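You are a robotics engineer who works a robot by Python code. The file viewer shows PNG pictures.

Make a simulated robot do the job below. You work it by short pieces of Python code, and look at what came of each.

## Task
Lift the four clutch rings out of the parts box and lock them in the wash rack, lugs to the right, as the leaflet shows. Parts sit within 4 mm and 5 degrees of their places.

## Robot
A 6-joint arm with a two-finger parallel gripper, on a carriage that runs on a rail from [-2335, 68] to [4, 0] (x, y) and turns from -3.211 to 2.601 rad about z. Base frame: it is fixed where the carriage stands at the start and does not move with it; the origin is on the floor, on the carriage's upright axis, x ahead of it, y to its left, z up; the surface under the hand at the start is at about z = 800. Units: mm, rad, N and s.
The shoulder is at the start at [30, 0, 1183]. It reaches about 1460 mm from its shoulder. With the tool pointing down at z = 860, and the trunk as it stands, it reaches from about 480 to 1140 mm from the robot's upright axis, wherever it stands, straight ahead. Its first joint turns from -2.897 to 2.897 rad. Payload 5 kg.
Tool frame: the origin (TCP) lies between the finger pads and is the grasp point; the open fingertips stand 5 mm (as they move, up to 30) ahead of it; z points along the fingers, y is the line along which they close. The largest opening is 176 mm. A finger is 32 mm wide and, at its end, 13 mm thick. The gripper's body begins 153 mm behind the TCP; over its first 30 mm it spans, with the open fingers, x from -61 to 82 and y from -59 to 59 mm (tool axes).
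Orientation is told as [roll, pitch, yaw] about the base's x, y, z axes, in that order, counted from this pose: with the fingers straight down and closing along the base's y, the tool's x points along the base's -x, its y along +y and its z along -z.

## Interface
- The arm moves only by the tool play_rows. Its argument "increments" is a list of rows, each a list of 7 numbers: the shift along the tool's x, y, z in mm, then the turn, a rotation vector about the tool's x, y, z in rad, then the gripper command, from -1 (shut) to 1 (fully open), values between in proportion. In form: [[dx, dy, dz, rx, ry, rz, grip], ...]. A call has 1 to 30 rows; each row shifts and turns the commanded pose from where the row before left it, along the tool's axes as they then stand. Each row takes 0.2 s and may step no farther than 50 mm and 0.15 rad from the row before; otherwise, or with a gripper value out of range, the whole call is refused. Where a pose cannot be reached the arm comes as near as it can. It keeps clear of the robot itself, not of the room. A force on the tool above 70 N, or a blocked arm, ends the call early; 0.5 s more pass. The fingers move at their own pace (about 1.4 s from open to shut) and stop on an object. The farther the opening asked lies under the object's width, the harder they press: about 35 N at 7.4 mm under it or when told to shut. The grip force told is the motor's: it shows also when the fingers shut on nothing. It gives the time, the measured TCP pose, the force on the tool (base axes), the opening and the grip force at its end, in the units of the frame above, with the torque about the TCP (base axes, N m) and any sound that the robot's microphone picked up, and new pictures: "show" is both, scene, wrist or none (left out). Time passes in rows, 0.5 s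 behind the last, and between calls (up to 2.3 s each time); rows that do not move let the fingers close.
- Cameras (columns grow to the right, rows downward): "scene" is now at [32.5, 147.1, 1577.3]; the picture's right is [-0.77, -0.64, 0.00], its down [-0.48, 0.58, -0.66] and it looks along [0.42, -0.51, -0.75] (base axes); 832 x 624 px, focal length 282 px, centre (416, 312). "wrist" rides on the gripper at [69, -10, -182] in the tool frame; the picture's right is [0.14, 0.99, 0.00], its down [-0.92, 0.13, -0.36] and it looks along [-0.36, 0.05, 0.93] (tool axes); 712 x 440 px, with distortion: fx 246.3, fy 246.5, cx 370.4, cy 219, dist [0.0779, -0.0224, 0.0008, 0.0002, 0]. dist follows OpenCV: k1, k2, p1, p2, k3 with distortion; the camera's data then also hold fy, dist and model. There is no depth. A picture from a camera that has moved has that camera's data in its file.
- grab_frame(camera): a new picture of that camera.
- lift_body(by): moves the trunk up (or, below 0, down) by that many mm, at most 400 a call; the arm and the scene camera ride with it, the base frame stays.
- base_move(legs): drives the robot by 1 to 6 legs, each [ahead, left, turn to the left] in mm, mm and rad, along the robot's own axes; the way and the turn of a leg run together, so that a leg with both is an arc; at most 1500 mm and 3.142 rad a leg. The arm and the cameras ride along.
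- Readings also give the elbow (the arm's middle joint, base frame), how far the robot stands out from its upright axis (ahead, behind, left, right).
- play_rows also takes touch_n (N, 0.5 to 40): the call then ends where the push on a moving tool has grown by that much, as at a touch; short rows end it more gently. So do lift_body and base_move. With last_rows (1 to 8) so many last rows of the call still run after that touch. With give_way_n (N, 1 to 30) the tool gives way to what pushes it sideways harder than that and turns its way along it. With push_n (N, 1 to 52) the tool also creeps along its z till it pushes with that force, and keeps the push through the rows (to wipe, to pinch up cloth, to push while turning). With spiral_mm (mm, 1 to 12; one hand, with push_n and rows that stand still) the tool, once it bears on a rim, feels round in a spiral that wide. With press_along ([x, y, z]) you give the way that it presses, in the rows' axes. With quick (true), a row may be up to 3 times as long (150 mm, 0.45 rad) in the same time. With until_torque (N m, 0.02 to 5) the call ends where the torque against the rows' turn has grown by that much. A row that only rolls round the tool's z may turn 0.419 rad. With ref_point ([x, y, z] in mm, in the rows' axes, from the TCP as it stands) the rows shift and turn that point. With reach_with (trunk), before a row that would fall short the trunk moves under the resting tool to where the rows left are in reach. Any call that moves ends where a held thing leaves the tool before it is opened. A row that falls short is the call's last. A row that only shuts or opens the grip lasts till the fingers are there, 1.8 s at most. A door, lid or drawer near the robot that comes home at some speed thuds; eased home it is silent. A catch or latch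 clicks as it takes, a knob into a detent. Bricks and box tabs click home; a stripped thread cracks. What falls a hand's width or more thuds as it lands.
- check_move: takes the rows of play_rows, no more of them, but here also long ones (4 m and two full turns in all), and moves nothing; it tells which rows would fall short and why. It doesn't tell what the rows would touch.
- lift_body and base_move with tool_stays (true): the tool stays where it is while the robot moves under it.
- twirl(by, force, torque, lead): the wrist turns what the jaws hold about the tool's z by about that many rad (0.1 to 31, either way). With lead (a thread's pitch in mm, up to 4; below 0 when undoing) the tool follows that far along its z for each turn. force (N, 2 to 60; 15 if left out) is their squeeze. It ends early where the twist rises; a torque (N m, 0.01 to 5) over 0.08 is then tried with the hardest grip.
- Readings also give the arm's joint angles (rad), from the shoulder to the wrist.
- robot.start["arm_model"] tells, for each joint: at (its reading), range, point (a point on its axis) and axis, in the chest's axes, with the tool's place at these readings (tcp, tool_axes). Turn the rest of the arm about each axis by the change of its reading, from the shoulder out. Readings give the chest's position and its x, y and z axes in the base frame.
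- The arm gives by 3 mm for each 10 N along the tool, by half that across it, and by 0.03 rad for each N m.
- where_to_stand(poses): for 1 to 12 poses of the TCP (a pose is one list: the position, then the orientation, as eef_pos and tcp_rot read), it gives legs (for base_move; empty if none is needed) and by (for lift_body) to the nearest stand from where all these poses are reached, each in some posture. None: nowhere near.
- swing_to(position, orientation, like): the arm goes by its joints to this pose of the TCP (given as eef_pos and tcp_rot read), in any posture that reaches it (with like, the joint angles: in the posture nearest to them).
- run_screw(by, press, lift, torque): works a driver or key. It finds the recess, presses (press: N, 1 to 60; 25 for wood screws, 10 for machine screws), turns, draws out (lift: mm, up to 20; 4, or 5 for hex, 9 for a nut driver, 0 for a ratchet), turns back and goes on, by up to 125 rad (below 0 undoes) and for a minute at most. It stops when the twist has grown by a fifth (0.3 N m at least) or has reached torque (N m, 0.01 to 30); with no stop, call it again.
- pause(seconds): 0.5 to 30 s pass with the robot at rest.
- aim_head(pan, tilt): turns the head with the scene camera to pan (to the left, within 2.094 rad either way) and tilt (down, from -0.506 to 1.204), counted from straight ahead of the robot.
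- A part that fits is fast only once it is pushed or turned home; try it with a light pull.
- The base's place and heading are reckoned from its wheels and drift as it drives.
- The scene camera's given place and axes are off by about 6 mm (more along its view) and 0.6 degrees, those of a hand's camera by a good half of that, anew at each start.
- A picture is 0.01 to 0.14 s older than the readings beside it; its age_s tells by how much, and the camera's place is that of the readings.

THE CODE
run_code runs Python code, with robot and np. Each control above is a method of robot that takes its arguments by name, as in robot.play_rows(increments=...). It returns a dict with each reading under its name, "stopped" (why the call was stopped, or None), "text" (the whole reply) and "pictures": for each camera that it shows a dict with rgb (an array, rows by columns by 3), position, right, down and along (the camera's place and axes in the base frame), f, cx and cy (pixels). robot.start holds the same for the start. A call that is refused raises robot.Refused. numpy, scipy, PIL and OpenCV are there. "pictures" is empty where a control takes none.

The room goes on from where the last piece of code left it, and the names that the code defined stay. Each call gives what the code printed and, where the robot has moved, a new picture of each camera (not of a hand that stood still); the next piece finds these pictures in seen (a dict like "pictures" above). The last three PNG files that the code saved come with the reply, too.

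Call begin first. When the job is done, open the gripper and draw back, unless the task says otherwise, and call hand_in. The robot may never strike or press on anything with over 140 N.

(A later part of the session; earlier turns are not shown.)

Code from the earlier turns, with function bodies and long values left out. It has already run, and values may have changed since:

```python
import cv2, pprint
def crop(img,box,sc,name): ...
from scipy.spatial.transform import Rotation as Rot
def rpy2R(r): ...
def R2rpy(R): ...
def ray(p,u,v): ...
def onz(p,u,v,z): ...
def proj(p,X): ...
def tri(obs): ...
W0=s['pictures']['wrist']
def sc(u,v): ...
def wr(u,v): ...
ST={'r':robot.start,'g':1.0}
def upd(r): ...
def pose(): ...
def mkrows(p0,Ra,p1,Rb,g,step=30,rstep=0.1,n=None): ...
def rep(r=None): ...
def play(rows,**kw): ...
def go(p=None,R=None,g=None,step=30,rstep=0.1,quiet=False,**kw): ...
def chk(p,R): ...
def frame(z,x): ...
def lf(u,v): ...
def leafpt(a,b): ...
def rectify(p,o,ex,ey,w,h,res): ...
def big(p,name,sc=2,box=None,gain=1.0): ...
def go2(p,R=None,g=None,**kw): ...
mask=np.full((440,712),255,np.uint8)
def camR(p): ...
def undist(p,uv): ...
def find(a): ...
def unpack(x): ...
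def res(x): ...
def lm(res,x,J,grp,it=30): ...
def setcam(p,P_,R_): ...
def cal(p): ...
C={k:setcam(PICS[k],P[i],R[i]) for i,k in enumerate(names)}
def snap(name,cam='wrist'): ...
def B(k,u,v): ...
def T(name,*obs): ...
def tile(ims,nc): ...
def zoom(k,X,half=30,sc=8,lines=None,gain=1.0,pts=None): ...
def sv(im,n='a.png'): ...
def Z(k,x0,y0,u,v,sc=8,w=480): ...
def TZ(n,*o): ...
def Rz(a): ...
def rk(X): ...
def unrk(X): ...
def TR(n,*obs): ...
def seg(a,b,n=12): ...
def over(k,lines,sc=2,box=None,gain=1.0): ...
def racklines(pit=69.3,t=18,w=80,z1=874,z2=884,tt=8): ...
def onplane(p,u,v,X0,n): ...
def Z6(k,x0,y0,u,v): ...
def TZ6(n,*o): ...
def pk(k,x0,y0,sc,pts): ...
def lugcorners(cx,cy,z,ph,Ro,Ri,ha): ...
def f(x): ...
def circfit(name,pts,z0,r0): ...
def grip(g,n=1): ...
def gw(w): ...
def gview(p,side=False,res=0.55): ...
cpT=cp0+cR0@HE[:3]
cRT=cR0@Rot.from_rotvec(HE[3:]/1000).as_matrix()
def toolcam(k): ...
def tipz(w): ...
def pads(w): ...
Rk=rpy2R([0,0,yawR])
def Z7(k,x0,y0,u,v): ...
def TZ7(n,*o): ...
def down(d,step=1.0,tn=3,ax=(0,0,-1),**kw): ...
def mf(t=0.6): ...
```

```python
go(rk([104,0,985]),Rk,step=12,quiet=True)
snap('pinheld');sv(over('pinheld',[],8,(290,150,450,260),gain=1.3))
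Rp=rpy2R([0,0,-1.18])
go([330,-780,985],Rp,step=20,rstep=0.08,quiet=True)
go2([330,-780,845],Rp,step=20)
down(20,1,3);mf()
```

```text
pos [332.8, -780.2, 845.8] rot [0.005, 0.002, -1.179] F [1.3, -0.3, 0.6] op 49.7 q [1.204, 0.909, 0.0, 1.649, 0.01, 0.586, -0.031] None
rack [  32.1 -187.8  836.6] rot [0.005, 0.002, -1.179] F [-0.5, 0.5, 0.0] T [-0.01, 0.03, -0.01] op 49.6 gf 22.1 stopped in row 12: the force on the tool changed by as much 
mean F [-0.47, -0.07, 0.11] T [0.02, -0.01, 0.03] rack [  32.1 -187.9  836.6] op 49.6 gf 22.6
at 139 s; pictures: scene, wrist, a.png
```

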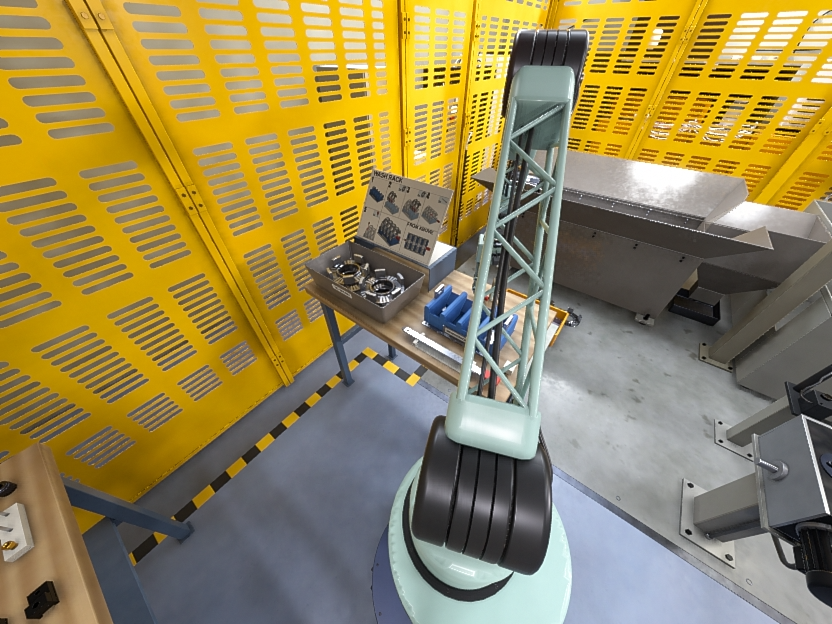

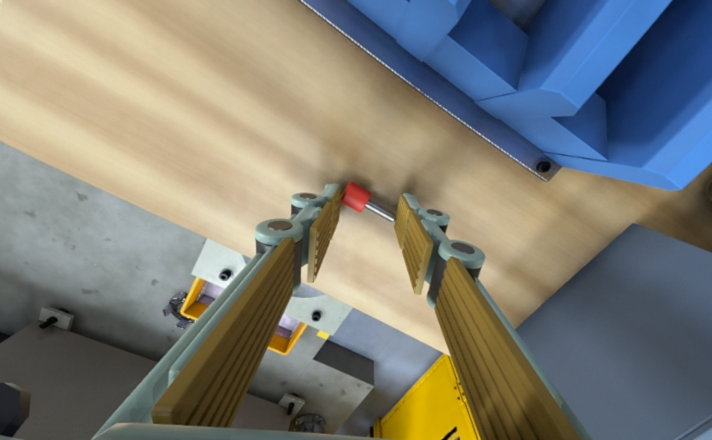

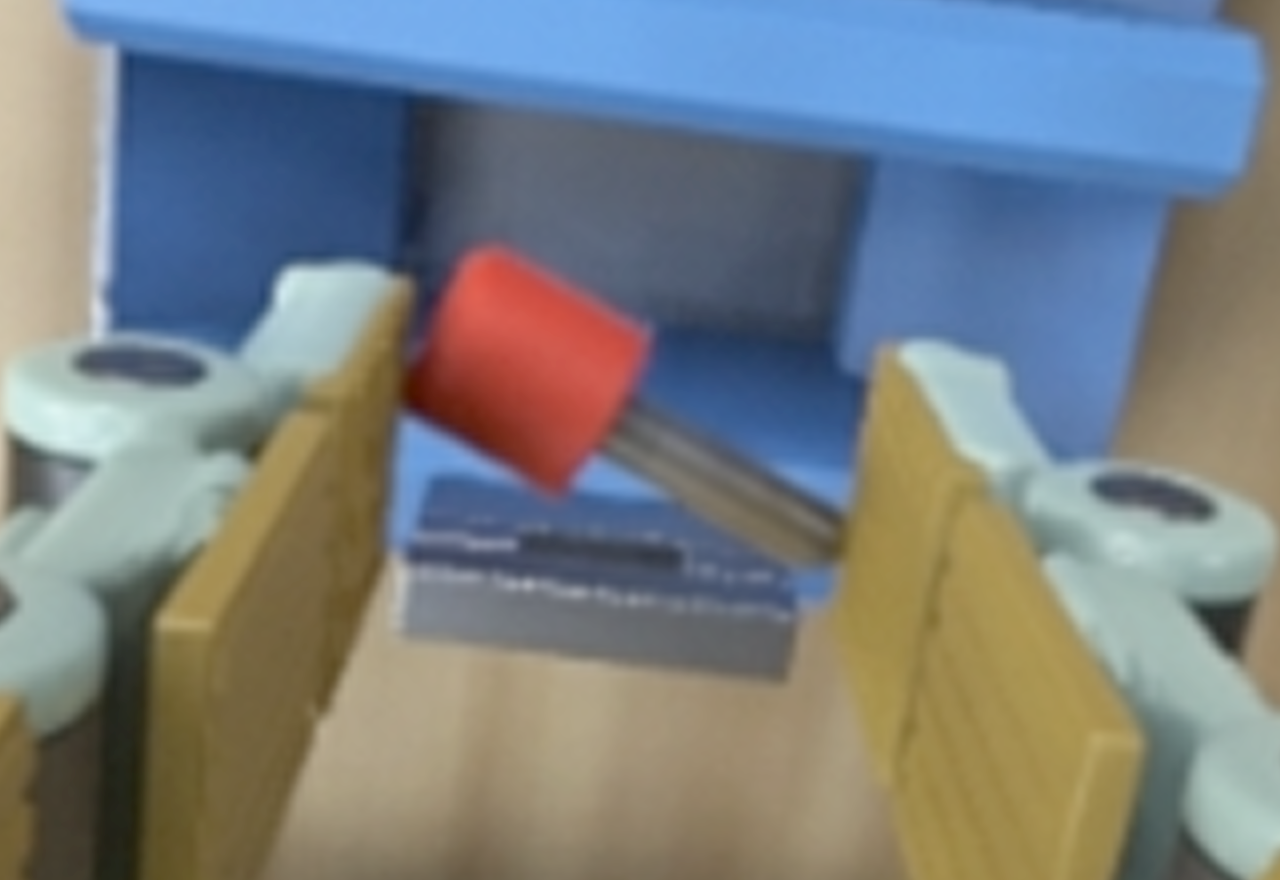

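```python
play([[0,0,0,0,0,0,gw(w)] for w in (46.6,50,53.1,57,62,70)]);mf(1.5)
snap('x');sv(over('x',[],8,(290,150,450,260),gain=1.3))
go([330,-780,880],step=10,quiet=True);mf(2)
snap('pinT1')
```

```text
mean F [0.03, -0.1, -0.13] T [0.01, -0.01, 0.01] rack [  32.1 -187.9  836.5] op 70.1 gf 0.0
mean F [0.07, -0.18, -0.14] T [0.02, 0.03, 0.02] rack [  34.3 -189.7  881. ] op 70.1 gf 0.2
at 146 s; pictures: scene, wrist, a.png
```

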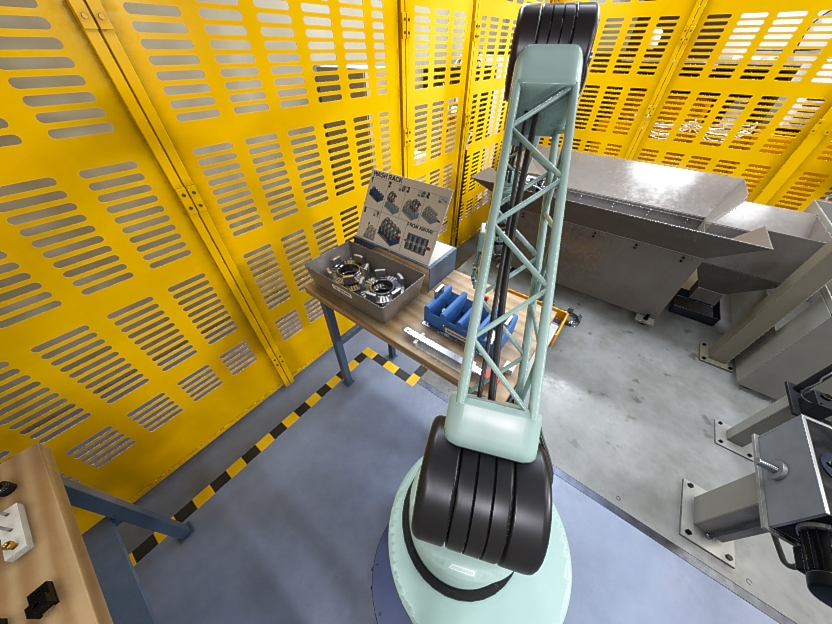

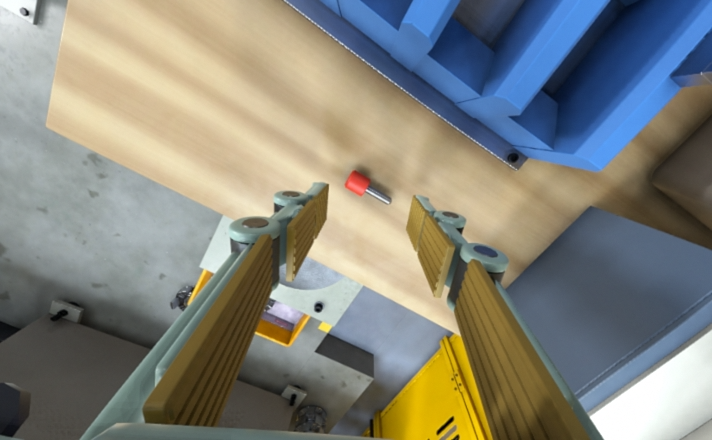

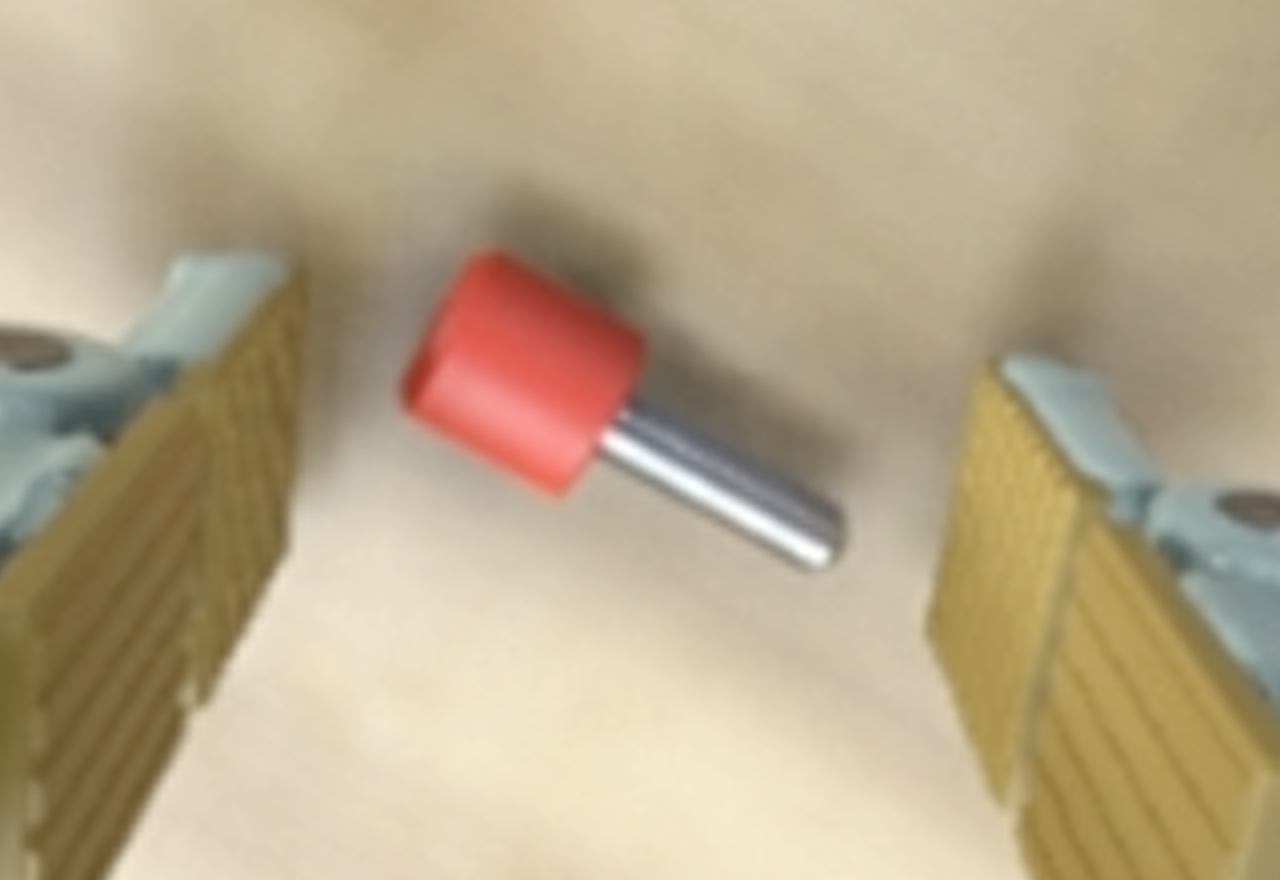

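```python
from scipy.ndimage import gaussian_filter, map_coordinates
from scipy.optimize import minimize
RO,RI,HA,HT=89.5,78.2,0.252,42.
def arc(r,z,a0,a1,n): a=np.linspace(a0,a1,n);return np.c_[r*np.cos(a),r*np.sin(a),np.full(n,z)]
def ringlines(full=True):
    # ring frame: z=0 at its base, lug 0 along +x
    L=[]
    for i in range(5):
        a=i*2*np.pi/5
        o=arc(RO,HT,a-HA,a+HA,10);n_=arc(RI,HT,a-HA,a+HA,10)
        L+=[o,n_,seg(o[0],n_[0],4),seg(o[-1],n_[-1],4)]
        if full: L.append(arc(RO,8.4,a+HA+.05,a+2*np.pi/5-HA-.05,10))
    if full: L+=[arc(43.5,19,0,2*np.pi,40),arc(50,18.6,0,2*np.pi,40)]
    return L
def placed(L,c,Rm): return [l@Rm.T+c for l in L]
def gradimg(k,sg):
    im=np.log(C[k]['rgb'].astype(float)+25)
    return [(gaussian_filter(im[...,c],sg,order=(0,1)),gaussian_filter(im[...,c],sg,order=(1,0))) for c in range(3)]
def edgescore(k,G,L,msk=None):
    mids=np.concatenate([(l[1:]+l[:-1])/2 for l in L]);tn=np.concatenate([l[1:]-l[:-1] for l in L])
    uv=proj(C[k],mids);t=proj(C[k],mids+tn*0.01)-uv;t/=np.linalg.norm(t,axis=1)[:,None]+1e-9
    co=[uv[:,1],uv[:,0]];sq=0
    for gx,gy in G: sq=sq+(map_coordinates(gx,co,order=1)*t[:,1]-map_coordinates(gy,co,order=1)*t[:,0])**2
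    v=np.sqrt(sq)**0.6
    if msk is not None: v=v*map_coordinates(msk/255.,co,order=1)
    return v.sum()
def fitflat(keys,x0,freez=False,msk=mask):
    L=ringlines();x=np.array(x0,float)
    for sg in (2.5,1.5,0.8):
        G={k:gradimg(k,sg) for k in keys}
        def f(d):
            y=x+d*[1,1,1 if freez else 0,0.012];LL=placed(L,y[:3],Rz(y[3]))
            return -sum(edgescore(k,G[k],LL,msk) for k in keys)
        o=minimize(f,np.zeros(4),method='Nelder-Mead',options=dict(initial_simplex=np.r_[np.zeros((1,4)),np.eye(4)*sg*1.5],xatol=0.03,fatol=0.01))
        x=x+o.x*[1,1,1 if freez else 0,0.012]
    print(x[:3],np.degrees(x[3]),o.fun);return x
A1=fitflat(['box1','box2','box3'],[669.4,-526.9,850,1.752],True)
print(onz(*B('box1',818,318),869),onz(*B('box1',825,465),892))
cB=onz(*B('box1',818,318),869);lB=onz(*B('box1',825,465),892)-cB
B1=fitflat(['box1','box2','box3'],[cB[0],cB[1],850,np.arctan2(lB[1],lB[0])],True)
LL=placed(ringlines(),A1[:3],Rz(A1[3]))+placed(ringlines(),B1[:3],Rz(B1[3]))
sv(over('box1',LL,3.5,(110,10,520,260),1.3))
```

```text
[ 669.128 -526.963  850.092] 100.38785145452023 -360.96149734426456
[ 864.566 -526.442  869.   ] [ 882.261 -611.403  892.   ]
[ 865.632 -530.259  850.183] -78.61693993577234 -336.01774711670674
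at 146 s; pictures: a.png
```

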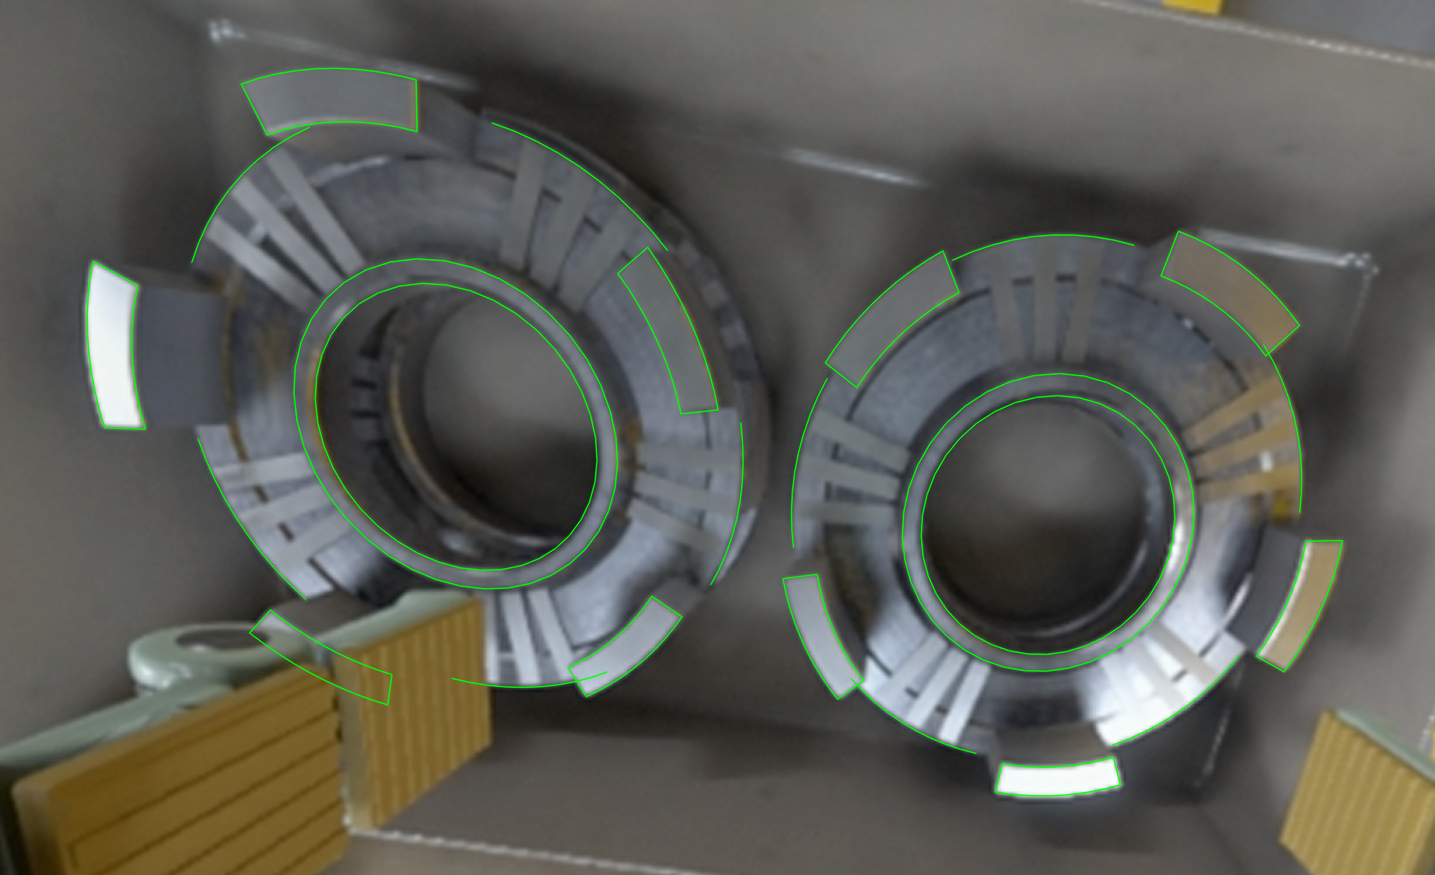

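```python
def lugpose(X,phi,z):
    a=X[3]+np.round((np.radians(phi)-X[3])/(2*np.pi/5))*2*np.pi/5
    return np.array([X[0]+83*np.cos(a),X[1]+83*np.sin(a),z]),a
pg,ag=lugpose(A1,28,889);Rg=rpy2R([0,0,ag-np.pi/2]);print(pg,np.degrees(ag))
go([330,-780,1010],quiet=True)
go([480,-580,1020],Rg,g=gw(26),quiet=True)
go([pg[0],pg[1],1000],Rg,quiet=True)
go2([pg[0],pg[1],935],Rg)
snap('x');sv(over('x',placed(ringlines(),A1[:3],Rz(A1[3])),3,(130,60,560,360),1.3))
```

```text
[ 742.147 -487.502  889.   ] 28.387851454520238
pos [741.0, -486.0, 935.9] rot [0.005, 0.001, -1.081] F [0.3, 0.3, -0.7] op 26.4 q [0.602, 0.834, 0.0, 1.566, 0.007, 0.738, 0.473] None
at 154 s; pictures: scene, wrist, a.png
```

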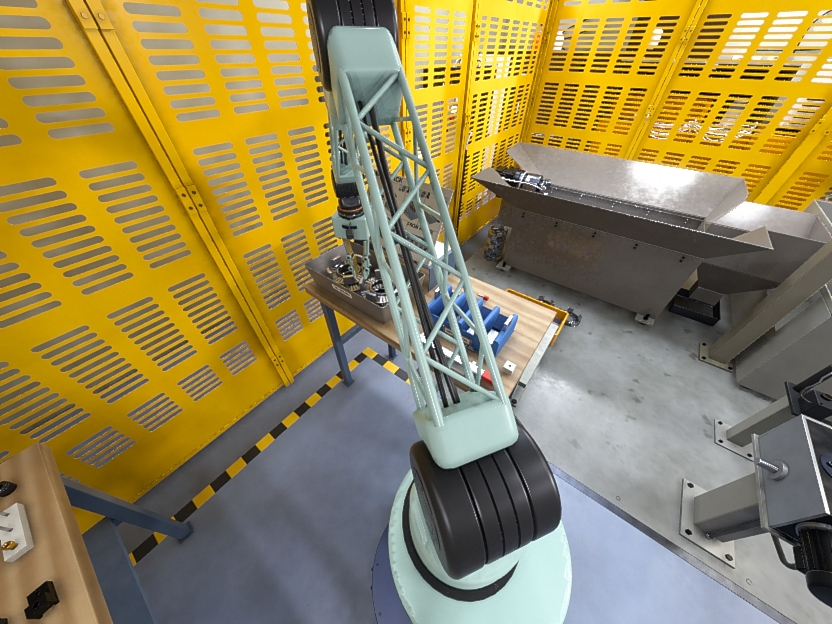

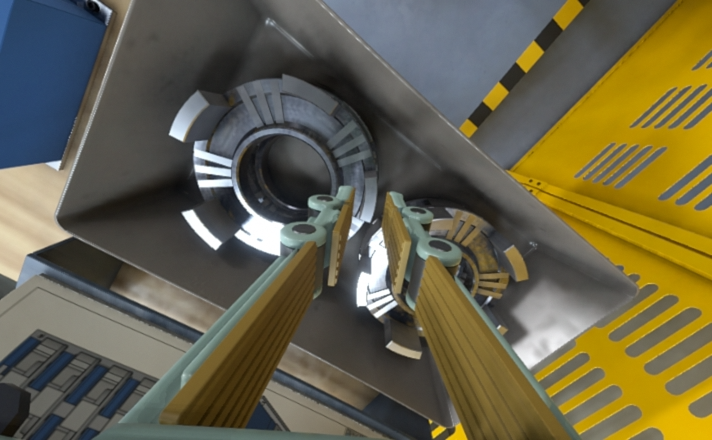

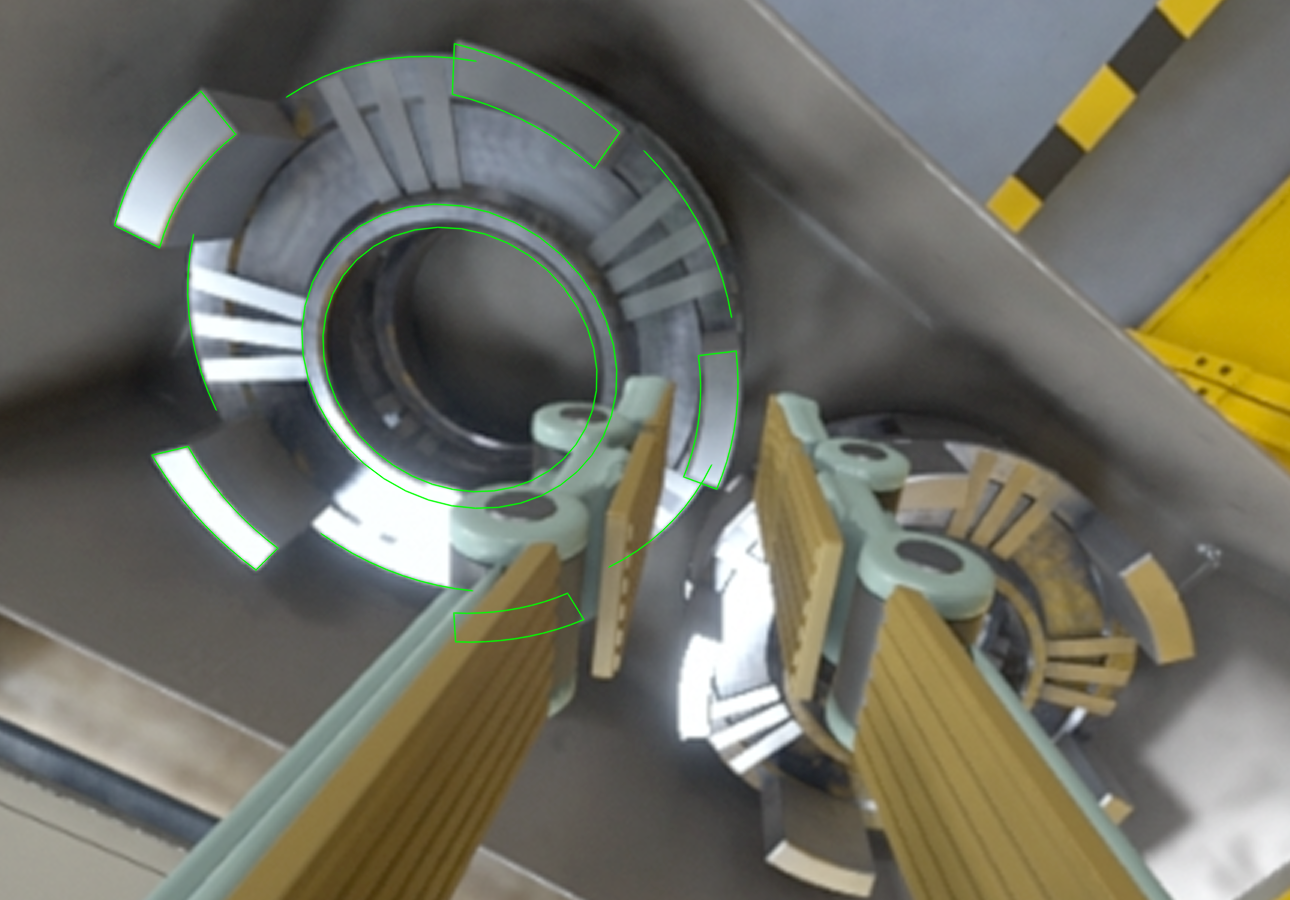

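```python
go(pg,Rg,step=4,touch_n=4)
mf()
grip(gw(16),2);grip(-1,3);mf()
snap('gA0')
for i in range(4):
    down(3,1,30,ax=(0,0,1));mf()
snap('gA1')
sv(tile([over(k,[],2.4,(130,40,430,340),1.3) for k in ('gA0','gA1')],2))
```

```text
t 157.0 pos [745.0, -488.5, 890.3] rot [-0.007, 0.001, -1.073] F [0.5, -0.7, -0.3] T [-0.03, 0.05, 0.01] op 26.4 gf 0.0 q [0.599, 0.89, 0.0, 1.56, -0.005, 0.696, 0.476] stop None
   > joints allow a turn about the tool's z of: [2.443, -3.491]
mean F [0.06, -0.18, -0.12] T [0.01, 0.02, 0.0] rack [440.4 111.8 891. ] op 26.4 gf 0.0
mean F [-2.15, -1.27, 0.29] T [0.2, 0.21, 0.08] rack [438.8 111.9 889.8] op 13.6 gf 34.4
rack [438.7 112.2 889.8] rot [-0.004, -0.002, -1.075] F [-5.1, -1.6, -6.0] T [-0.09, 0.07, -0.02] op 13.6 gf 34.6 
mean F [-2.64, -1.23, -6.95] T [-0.2, 0.03, 0.05] rack [440.2 113.7 890.3] op 13.6 gf 34.6
rack [439.4 112.3 893.1] rot [0.004, -0.004, -1.075] F [-1.0, 1.2, -11.3] T [0.05, -0.05, -0.04] op 13.6 gf 35.0 
mean F [-1.11, -0.07, -11.35] T [0.01, -0.09, -0.06] rack [439.4 112.2 893.4] op 13.6 gf 34.2
rack [439.8 112.8 893.3] rot [0.005, -0.004, -1.075] F [-1.0, 0.7, -11.3] T [0.08, -0.1, -0.08] op 13.6 gf 34.8 
mean F [-1.31, -0.12, -10.87] T [0.04, -0.03, -0.06] rack [439.8 112.7 893.7] op 13.6 gf 35.0
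rack [440.5 112.7 896.7] rot [0.003, -0.004, -1.076] F [-1.4, -0.8, -11.7] T [0.01, -0.1, -0.02] op 13.6 gf 34.3 
mean F [-1.74, -0.54, -11.09] T [0.01, -0.11, -0.01] rack [440.6 112.6 897.1] op 13.6 gf 34.3
at 166 s; pictures: scene, wrist, a.png
```

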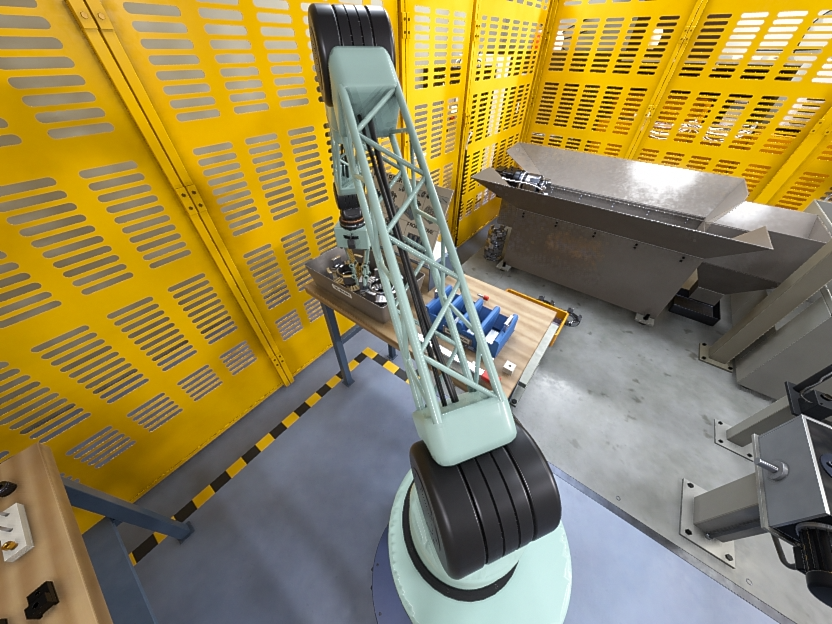

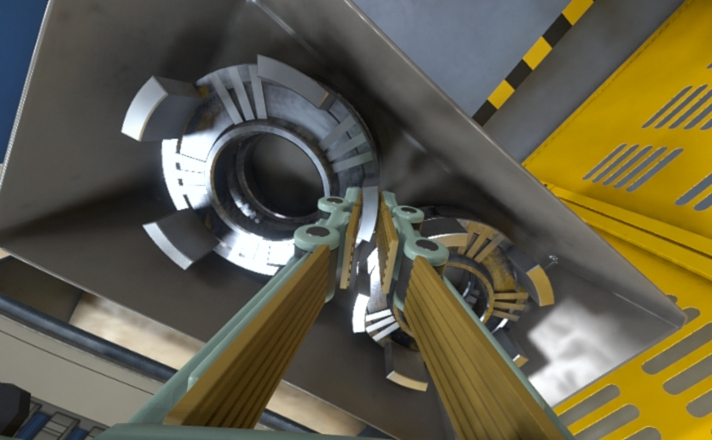

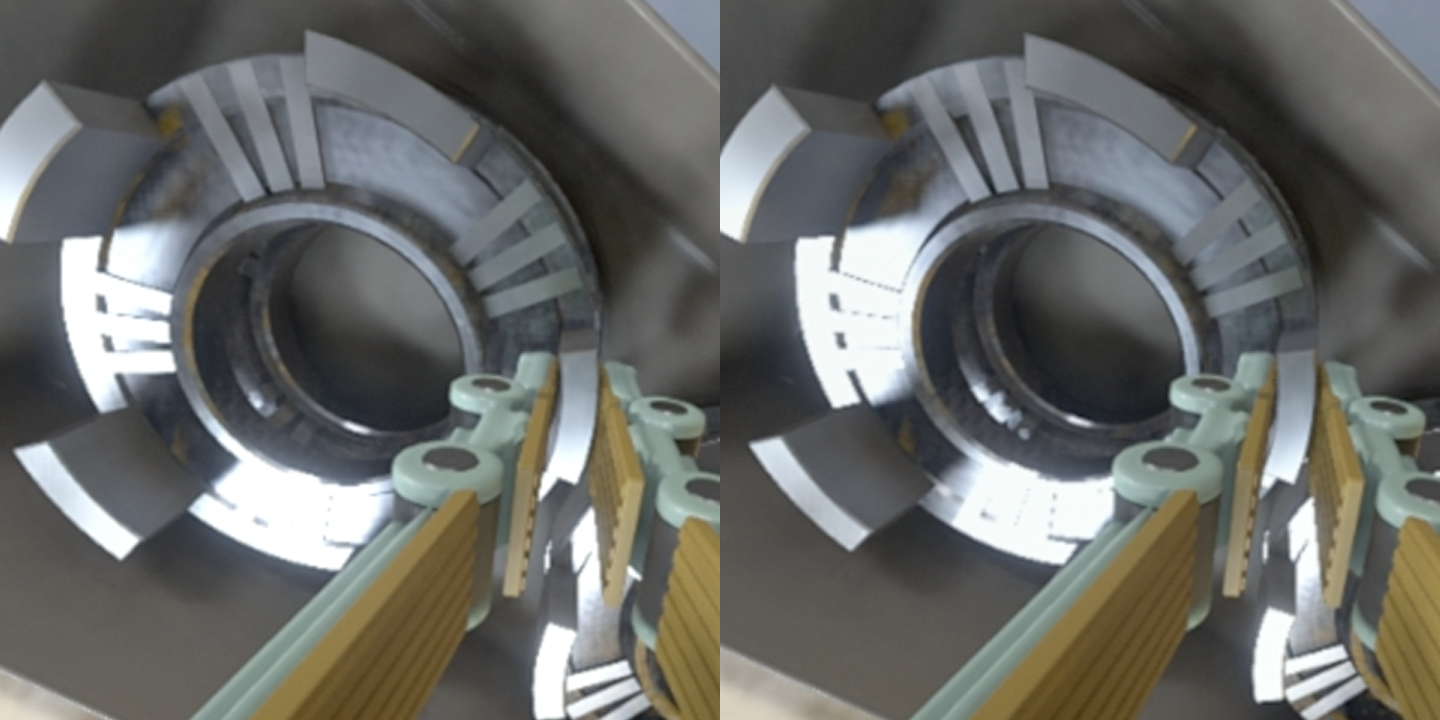

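```python
def fingermask(w):
    m=np.full((440,712),255,np.uint8);p=setcam(W0,cpT,cRT);z=tipz(w)
    for s_ in(-1,1):
        h=w/2
        for a,b in [((z,h,h+13),(z-35,h,h+24)),((z-35,h,h+30),(z-106,h,h+31)),((z-100,h+2,h+30),(-150,28,56))]:
            P_=np.array([[x,s_*y,q[0]] for q in (a,b) for y in q[1:] for x in(-18,18)])
            cv2.fillConvexPoly(m,cv2.convexHull(np.clip(proj(p,P_),-3000,3000).astype(np.int32)),0)
    m[420:]=0
    return m
def fit6(keys,c,Rm,msk,sgs=(3,1.8,0.9),L=None):
    L=L or ringlines();c=np.array(c,float);ctr=np.array([0,0,25.])
    for sg in sgs:
        G={k:gradimg(k,sg) for k in keys}
        def ap(d):
            R2=Rm@Rot.from_rotvec(d[3:]*0.013).as_matrix();return c+Rm@ctr-R2@ctr+d[:3],R2
        def f(d):
            LL=placed(L,*ap(d));return -sum(edgescore(k,G[k],LL,msk) for k in keys)
        d0=np.zeros(6)
        for it in range(2):
            o=minimize(f,d0,method='Nelder-Mead',options=dict(initial_simplex=d0+np.r_[np.zeros((1,6)),np.eye(6)*sg],xatol=0.03,fatol=0.01));d0=o.x
        c,Rm=ap(o.x)
    return c,Rm,o.fun
Rn=np.array([[0,1,0],[1,0,0],[0,0,-1.]]);cn=np.array([0,-83,39.])
def inhand(name,c=None,Rm=None,show=None,new=True):
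    if new: snap(name)
    k='t_'+name;C[k]=toolcam(name)
    c,Rm,f=fit6([k],cn if c is None else c,Rn if Rm is None else Rm,fingermask(ST['r']['opening']))
    print(name,'c',c.round(1),'rot deg',np.degrees(Rot.from_matrix(Rm@Rn.T).as_rotvec()).round(1),'lug mid',(c+Rm@[83,0,26]).round(1),round(f))
    if show: sv(over(k,placed(ringlines(),c,Rm),3,(80,20,500,340),1.3),show)
    return c,Rm
h0=inhand('gA0',new=False);h=inhand('gA1',*h0,new=False)
for i in range(3):
    down(5,1,30,ax=(0,0,1));Fm=mf();print('  tool T',pose()[1].T@ST['r']['ft_torque'],'F',pose()[1].T@Fm)
    h=inhand('gA%d'%(i+2),*h,show='a.png')
```

```text
gA0 c [  2.7 -82.5  40.2] rot deg [-0.3 -0.6  0. ] lug mid [ 3.   0.4 13.7] -91
gA1 c [  2.8 -82.   43.3] rot deg [-2.1  0.  -0.1] lug mid [ 2.9 -0.  14.3] -89
rack [440.1 111.2 904.5] rot [0.02, -0.003, -1.076] F [-1.0, 0.4, -14.4] T [0.32, -0.56, -0.14] op 14.1 gf 34.5 
mean F [-1.39, 0.14, -14.34] T [0.32, -0.55, -0.11] rack [440.1 111.2 904.3] op 14.1 gf 34.0
  tool T [-0.636  0.018  0.112] F [ 0.826 -1.415 14.314]
gA2 c [  3.1 -81.5  44.5] rot deg [-2.9 -0.1 -0.1] lug mid [ 3.3  0.1 14.4] -89
rack [440.8 111.5 905.1] rot [0.029, -0.004, -1.077] F [0.0, 0.3, -16.5] T [0.46, -0.83, -0.05] op 14.1 gf 34.7 
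mean F [-0.54, 0.08, -16.35] T [0.44, -0.88, -0.04] rack [440.8 111.5 905.2] op 14.1 gf 34.6
  tool T [-0.983 -0.031  0.045] F [ 0.424 -0.911 16.328]
gA3 c [  3.  -81.3  45.5] rot deg [-3.4 -0.1 -0.3] lug mid [ 3.5  0.  14.6] -91
rack [439.  111.6 914.6] rot [0.032, -0.006, -1.076] F [-0.3, -0.4, -14.7] T [0.46, -0.91, 0.01] op 15.2 gf 34.5 
mean F [-0.22, -0.26, -15.68] T [0.5, -0.97, -0.1] rack [440.2 112.1 917.3] op 16.0 gf 33.9
  tool T [-1.09  -0.021  0.107] F [-0.015 -0.521 15.675]
gA4 c [  2.9 -78.7  51.6] rot deg [-7.5 -0.2 -0.4] lug mid [ 3.5  0.1 15. ] -99
at 172 s; pictures: scene, wrist, a.png
```

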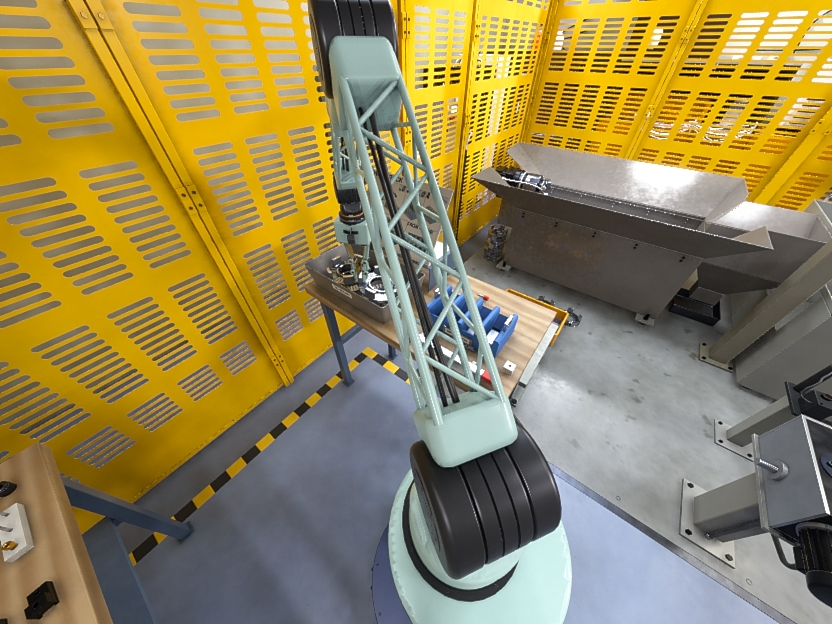

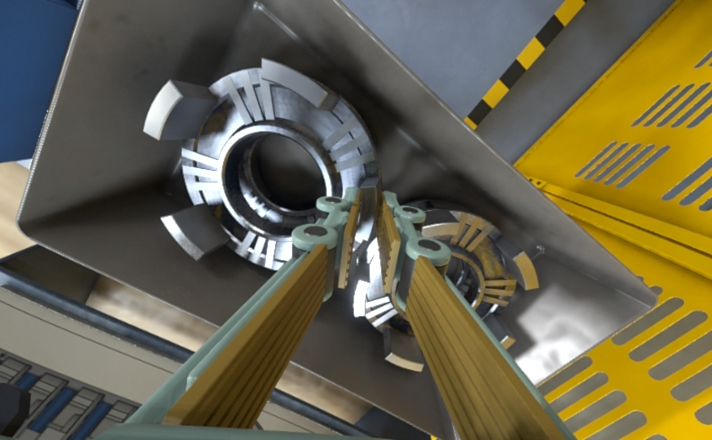

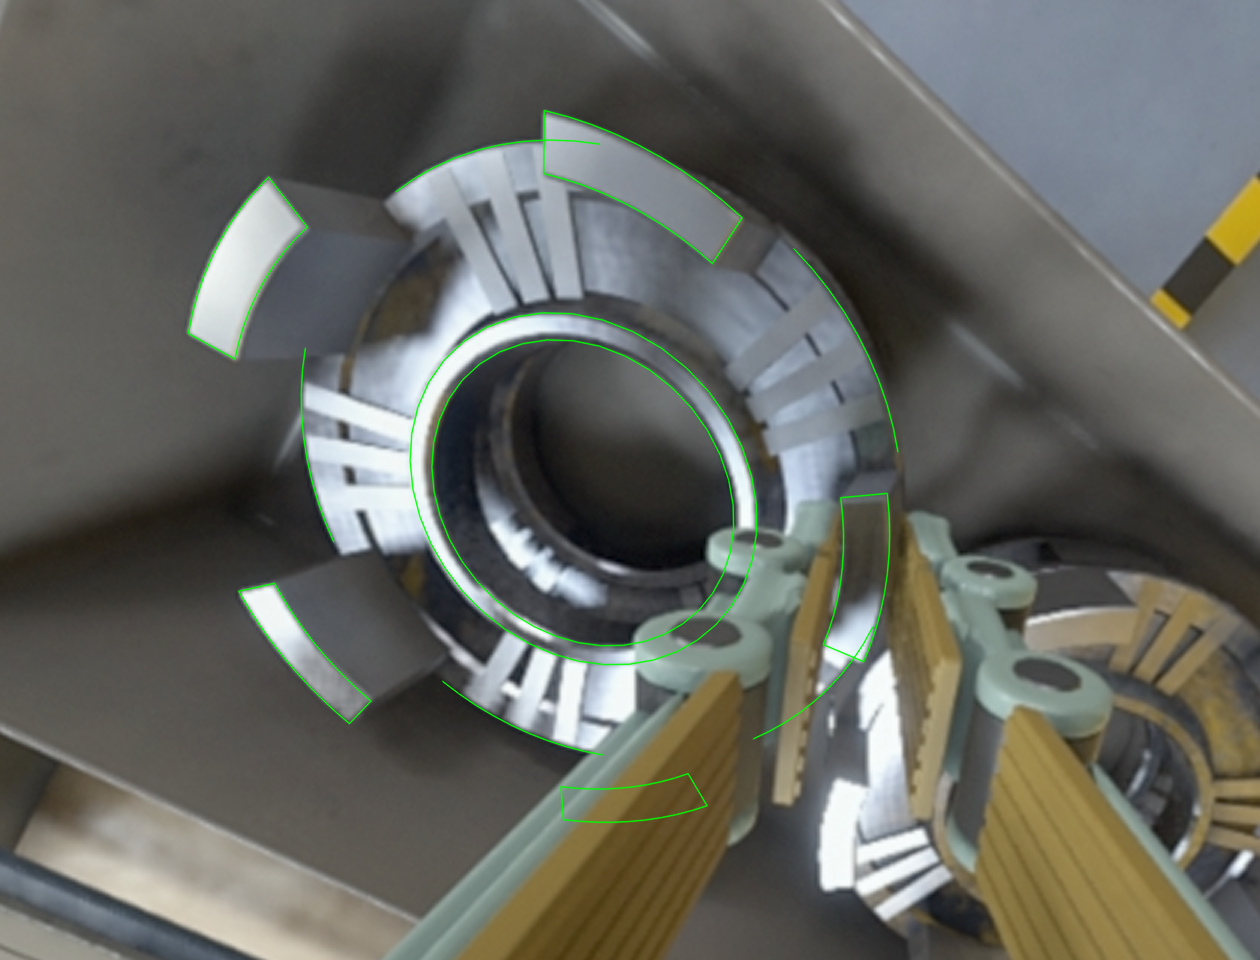

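```python
for i in range(3):
    down(7,1,30);mf()
down(8,1,8);mf()
```

```text
rack [440.9 112.7 909.8] rot [-0.003, -0.007, -1.073] F [0.8, 0.3, -15.2] T [0.33, -0.79, -0.01] op 15.1 gf 35.1 
mean F [1.19, 0.58, -14.85] T [0.38, -0.8, -0.04] rack [440.9 112.6 909.9] op 15.1 gf 34.2
rack [441.1 113.5 903.4] rot [-0.006, -0.004, -1.072] F [1.4, 0.2, -14.5] T [0.36, -0.79, 0.07] op 14.2 gf 34.5 
mean F [0.95, 0.04, -14.82] T [0.36, -0.76, 0.1] rack [440.5 112.4 902.8] op 14.2 gf 34.3
rack [440.3 111.8 897.8] rot [-0.02, -0.005, -1.07] F [1.7, 0.3, -12.6] T [0.13, -0.32, 0.05] op 13.8 gf 34.6 
mean F [2.14, 0.44, -11.56] T [0.13, -0.34, 0.09] rack [440.2 111.9 897.8] op 13.8 gf 34.7
rack [440.6 112.3 891.5] rot [-0.029, -0.006, -1.073] F [-0.9, 1.4, -4.5] T [-0.2, -0.08, -0.09] op 13.8 gf 34.4 
mean F [0.09, 0.93, -3.66] T [-0.23, -0.11, -0.07] rack [440.6 112.3 891.5] op 13.8 gf 34.7
at 182 s; pictures: scene, wrist
```

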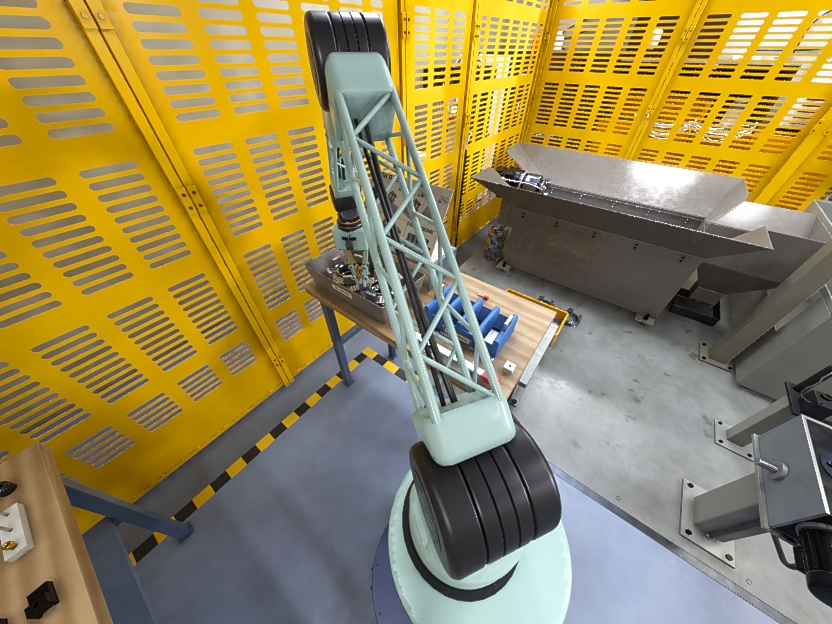

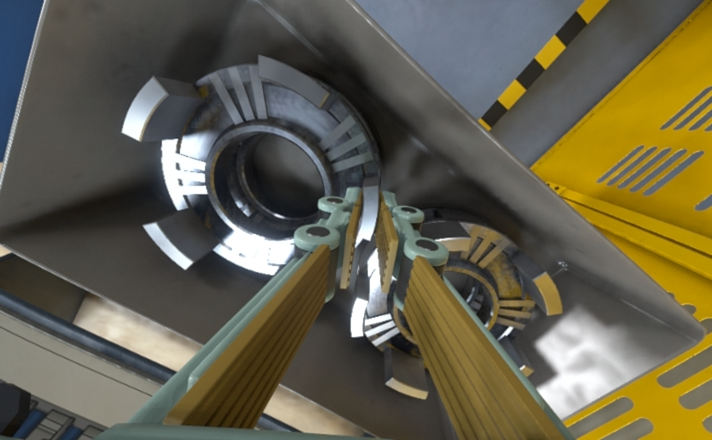

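```python
down(1.5,0.5,10);mf()
play([[0,0,0,0,0,0,gw(w)] for w in (10,14,18,22,26)]);mf()
go([pg[0],pg[1],950],Rg,step=8)
Rh=rpy2R([0,0,ag-np.pi/2-np.radians(18)])
go2([A1[0],A1[1],950],Rh,g=gw(108));grip(gw(108))
snap('hubA');mk=fingermask(108)
A1=fitflat(['hubA'],A1,False,mk)
sv(over('hubA',placed(ringlines(),A1[:3],Rz(A1[3])),3,(170,60,570,360),1.3))
```

```text
rack [440.6 112.3 891.5] rot [-0.029, -0.006, -1.073] F [-0.2, 0.8, -0.9] T [0.09, 0.06, 0.08] op 13.8 gf 34.3 
mean F [-0.3, 0.29, -0.21] T [0.04, 0.02, 0.08] rack [440.6 112.3 891.5] op 13.8 gf 34.8
mean F [0.06, -0.5, -12.3] T [0.15, -0.36, -0.02] rack [441.8 112.6 893.9] op 14.5 gf 16.0
t 187.9 pos [738.8, -487.6, 941.8] rot [0.012, -0.001, -1.075] F [0.5, -0.8, 0.1] T [0.02, 0.08, 0.02] op 26.1 gf 0.0 q [0.606, 0.826, 0.0, 1.574, 0.014, 0.735, 0.459] stop None
   > joints allow a turn about the tool's z of: [2.443, -3.316]
pos [671.6, -524.5, 951.4] rot [-0.003, -0.005, -1.386] F [0.4, -0.1, -0.1] op 108.1 q [0.684, 0.78, 0.0, 1.655, -0.009, 0.707, 0.709] None
[ 671.252 -526.671  850.092] 100.60478604837782 -115.9215756381817
at 190 s; pictures: scene, wrist, a.png
```

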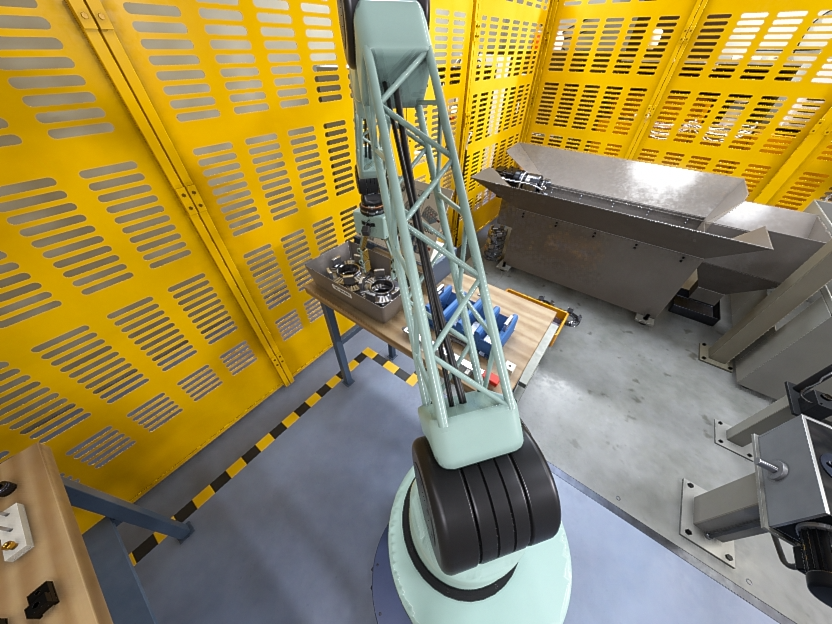

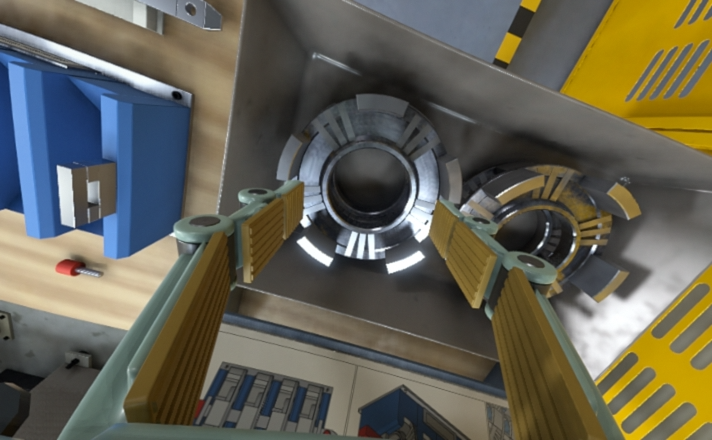

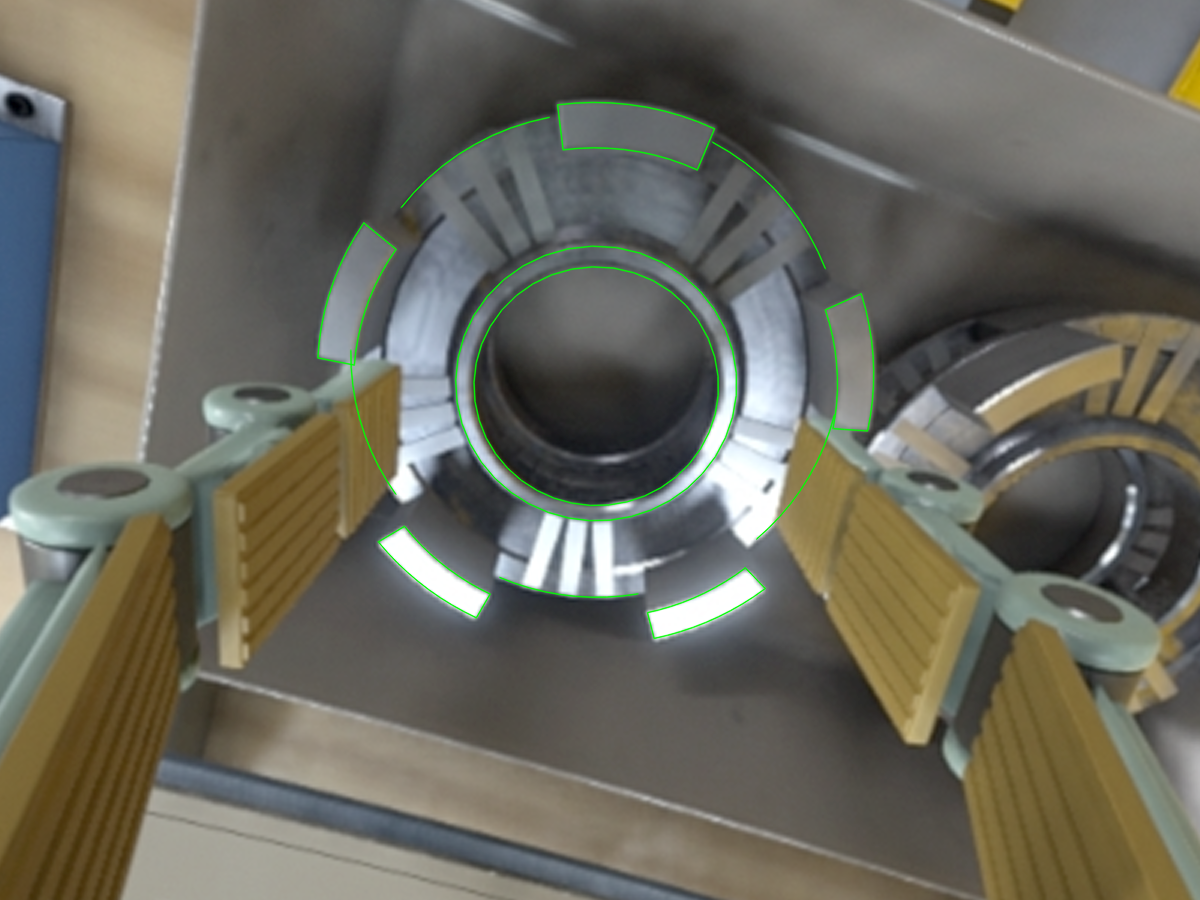

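```python
def play(rows,**kw):
    r=None
    for i in range(0,len(rows),30):
        r=upd(robot.play_rows(increments=rows[i:i+30],**kw))
        ex=[l for l in r['text'].split('\n') if not any(l.startswith(k) for k in ['t:','eef_pos','tcp_rot','wrist_force','ft_torque','opening','gripper_force','joint angles','elbow','trunk travel','robot x','stands out','chest','head pan','joints allow','mean force','stopped in row'])]
        if ex: print('   >>',ex)
        if r['stopped']:
            if 'changed by as much' not in r['stopped']: print('   STOP',r['stopped'])
            break
    ST['g']=rows[-1][6]
    return r
def mf(t=0.6):
    r=upd(robot.pause(seconds=t));print('mean F',r.get('mean force'),'T',r['ft_torque'],'pos',r['eef_pos'],'rot',r['tcp_rot'],'op',r['opening'],'gf',r['gripper_force']);return np.array(r.get('mean force'))
def down(d,step=1.0,tn=3,ax=(0,0,-1),**kw):
    p0,Ra=pose();n=int(np.ceil(d/step));v=Ra.T@np.array(ax,float)*d/n
    if tn: kw['touch_n']=tn
    r=play([[*map(float,v),0,0,0,ST['g']]]*n,**kw)
    print('pos',r['eef_pos'],'rot',r['tcp_rot'],'F',r['wrist_force'],'T',r['ft_torque'],'op',r['opening'],'gf',r['gripper_force'],(r['stopped'] or '')[:30])
    return r
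go([A1[0],A1[1],925],Rh,quiet=True)
go([A1[0],A1[1],890],Rh,step=4,touch_n=4)
down(12,1,3);mf()
```

```text
t 192.8 pos [674.1, -526.5, 889.6] rot [0.001, -0.002, -1.391] F [-0.7, 0.4, -0.6] T [0.02, 0.04, 0.0] op 108.1 gf 0.1 q [0.686, 0.852, 0.0, 1.663, -0.002, 0.625, 0.709] stop None
   > joints allow a turn about the tool's z of: [2.269, -3.665]
pos [672.4, -526.3, 883.0] rot [0.001, -0.002, -1.391] F [0.4, 0.3, 1.0] T [0.02, 0.01, -0.03] op 108.1 gf 0.1 stopped in row 8: the force on
mean F [0.22, 0.15, 0.4] T [-0.01, 0.01, -0.04] pos [672.4, -526.2, 883.0] rot [0.001, -0.002, -1.391] op 108.1 gf 0.0
at 195 s; pictures: scene, wrist
```

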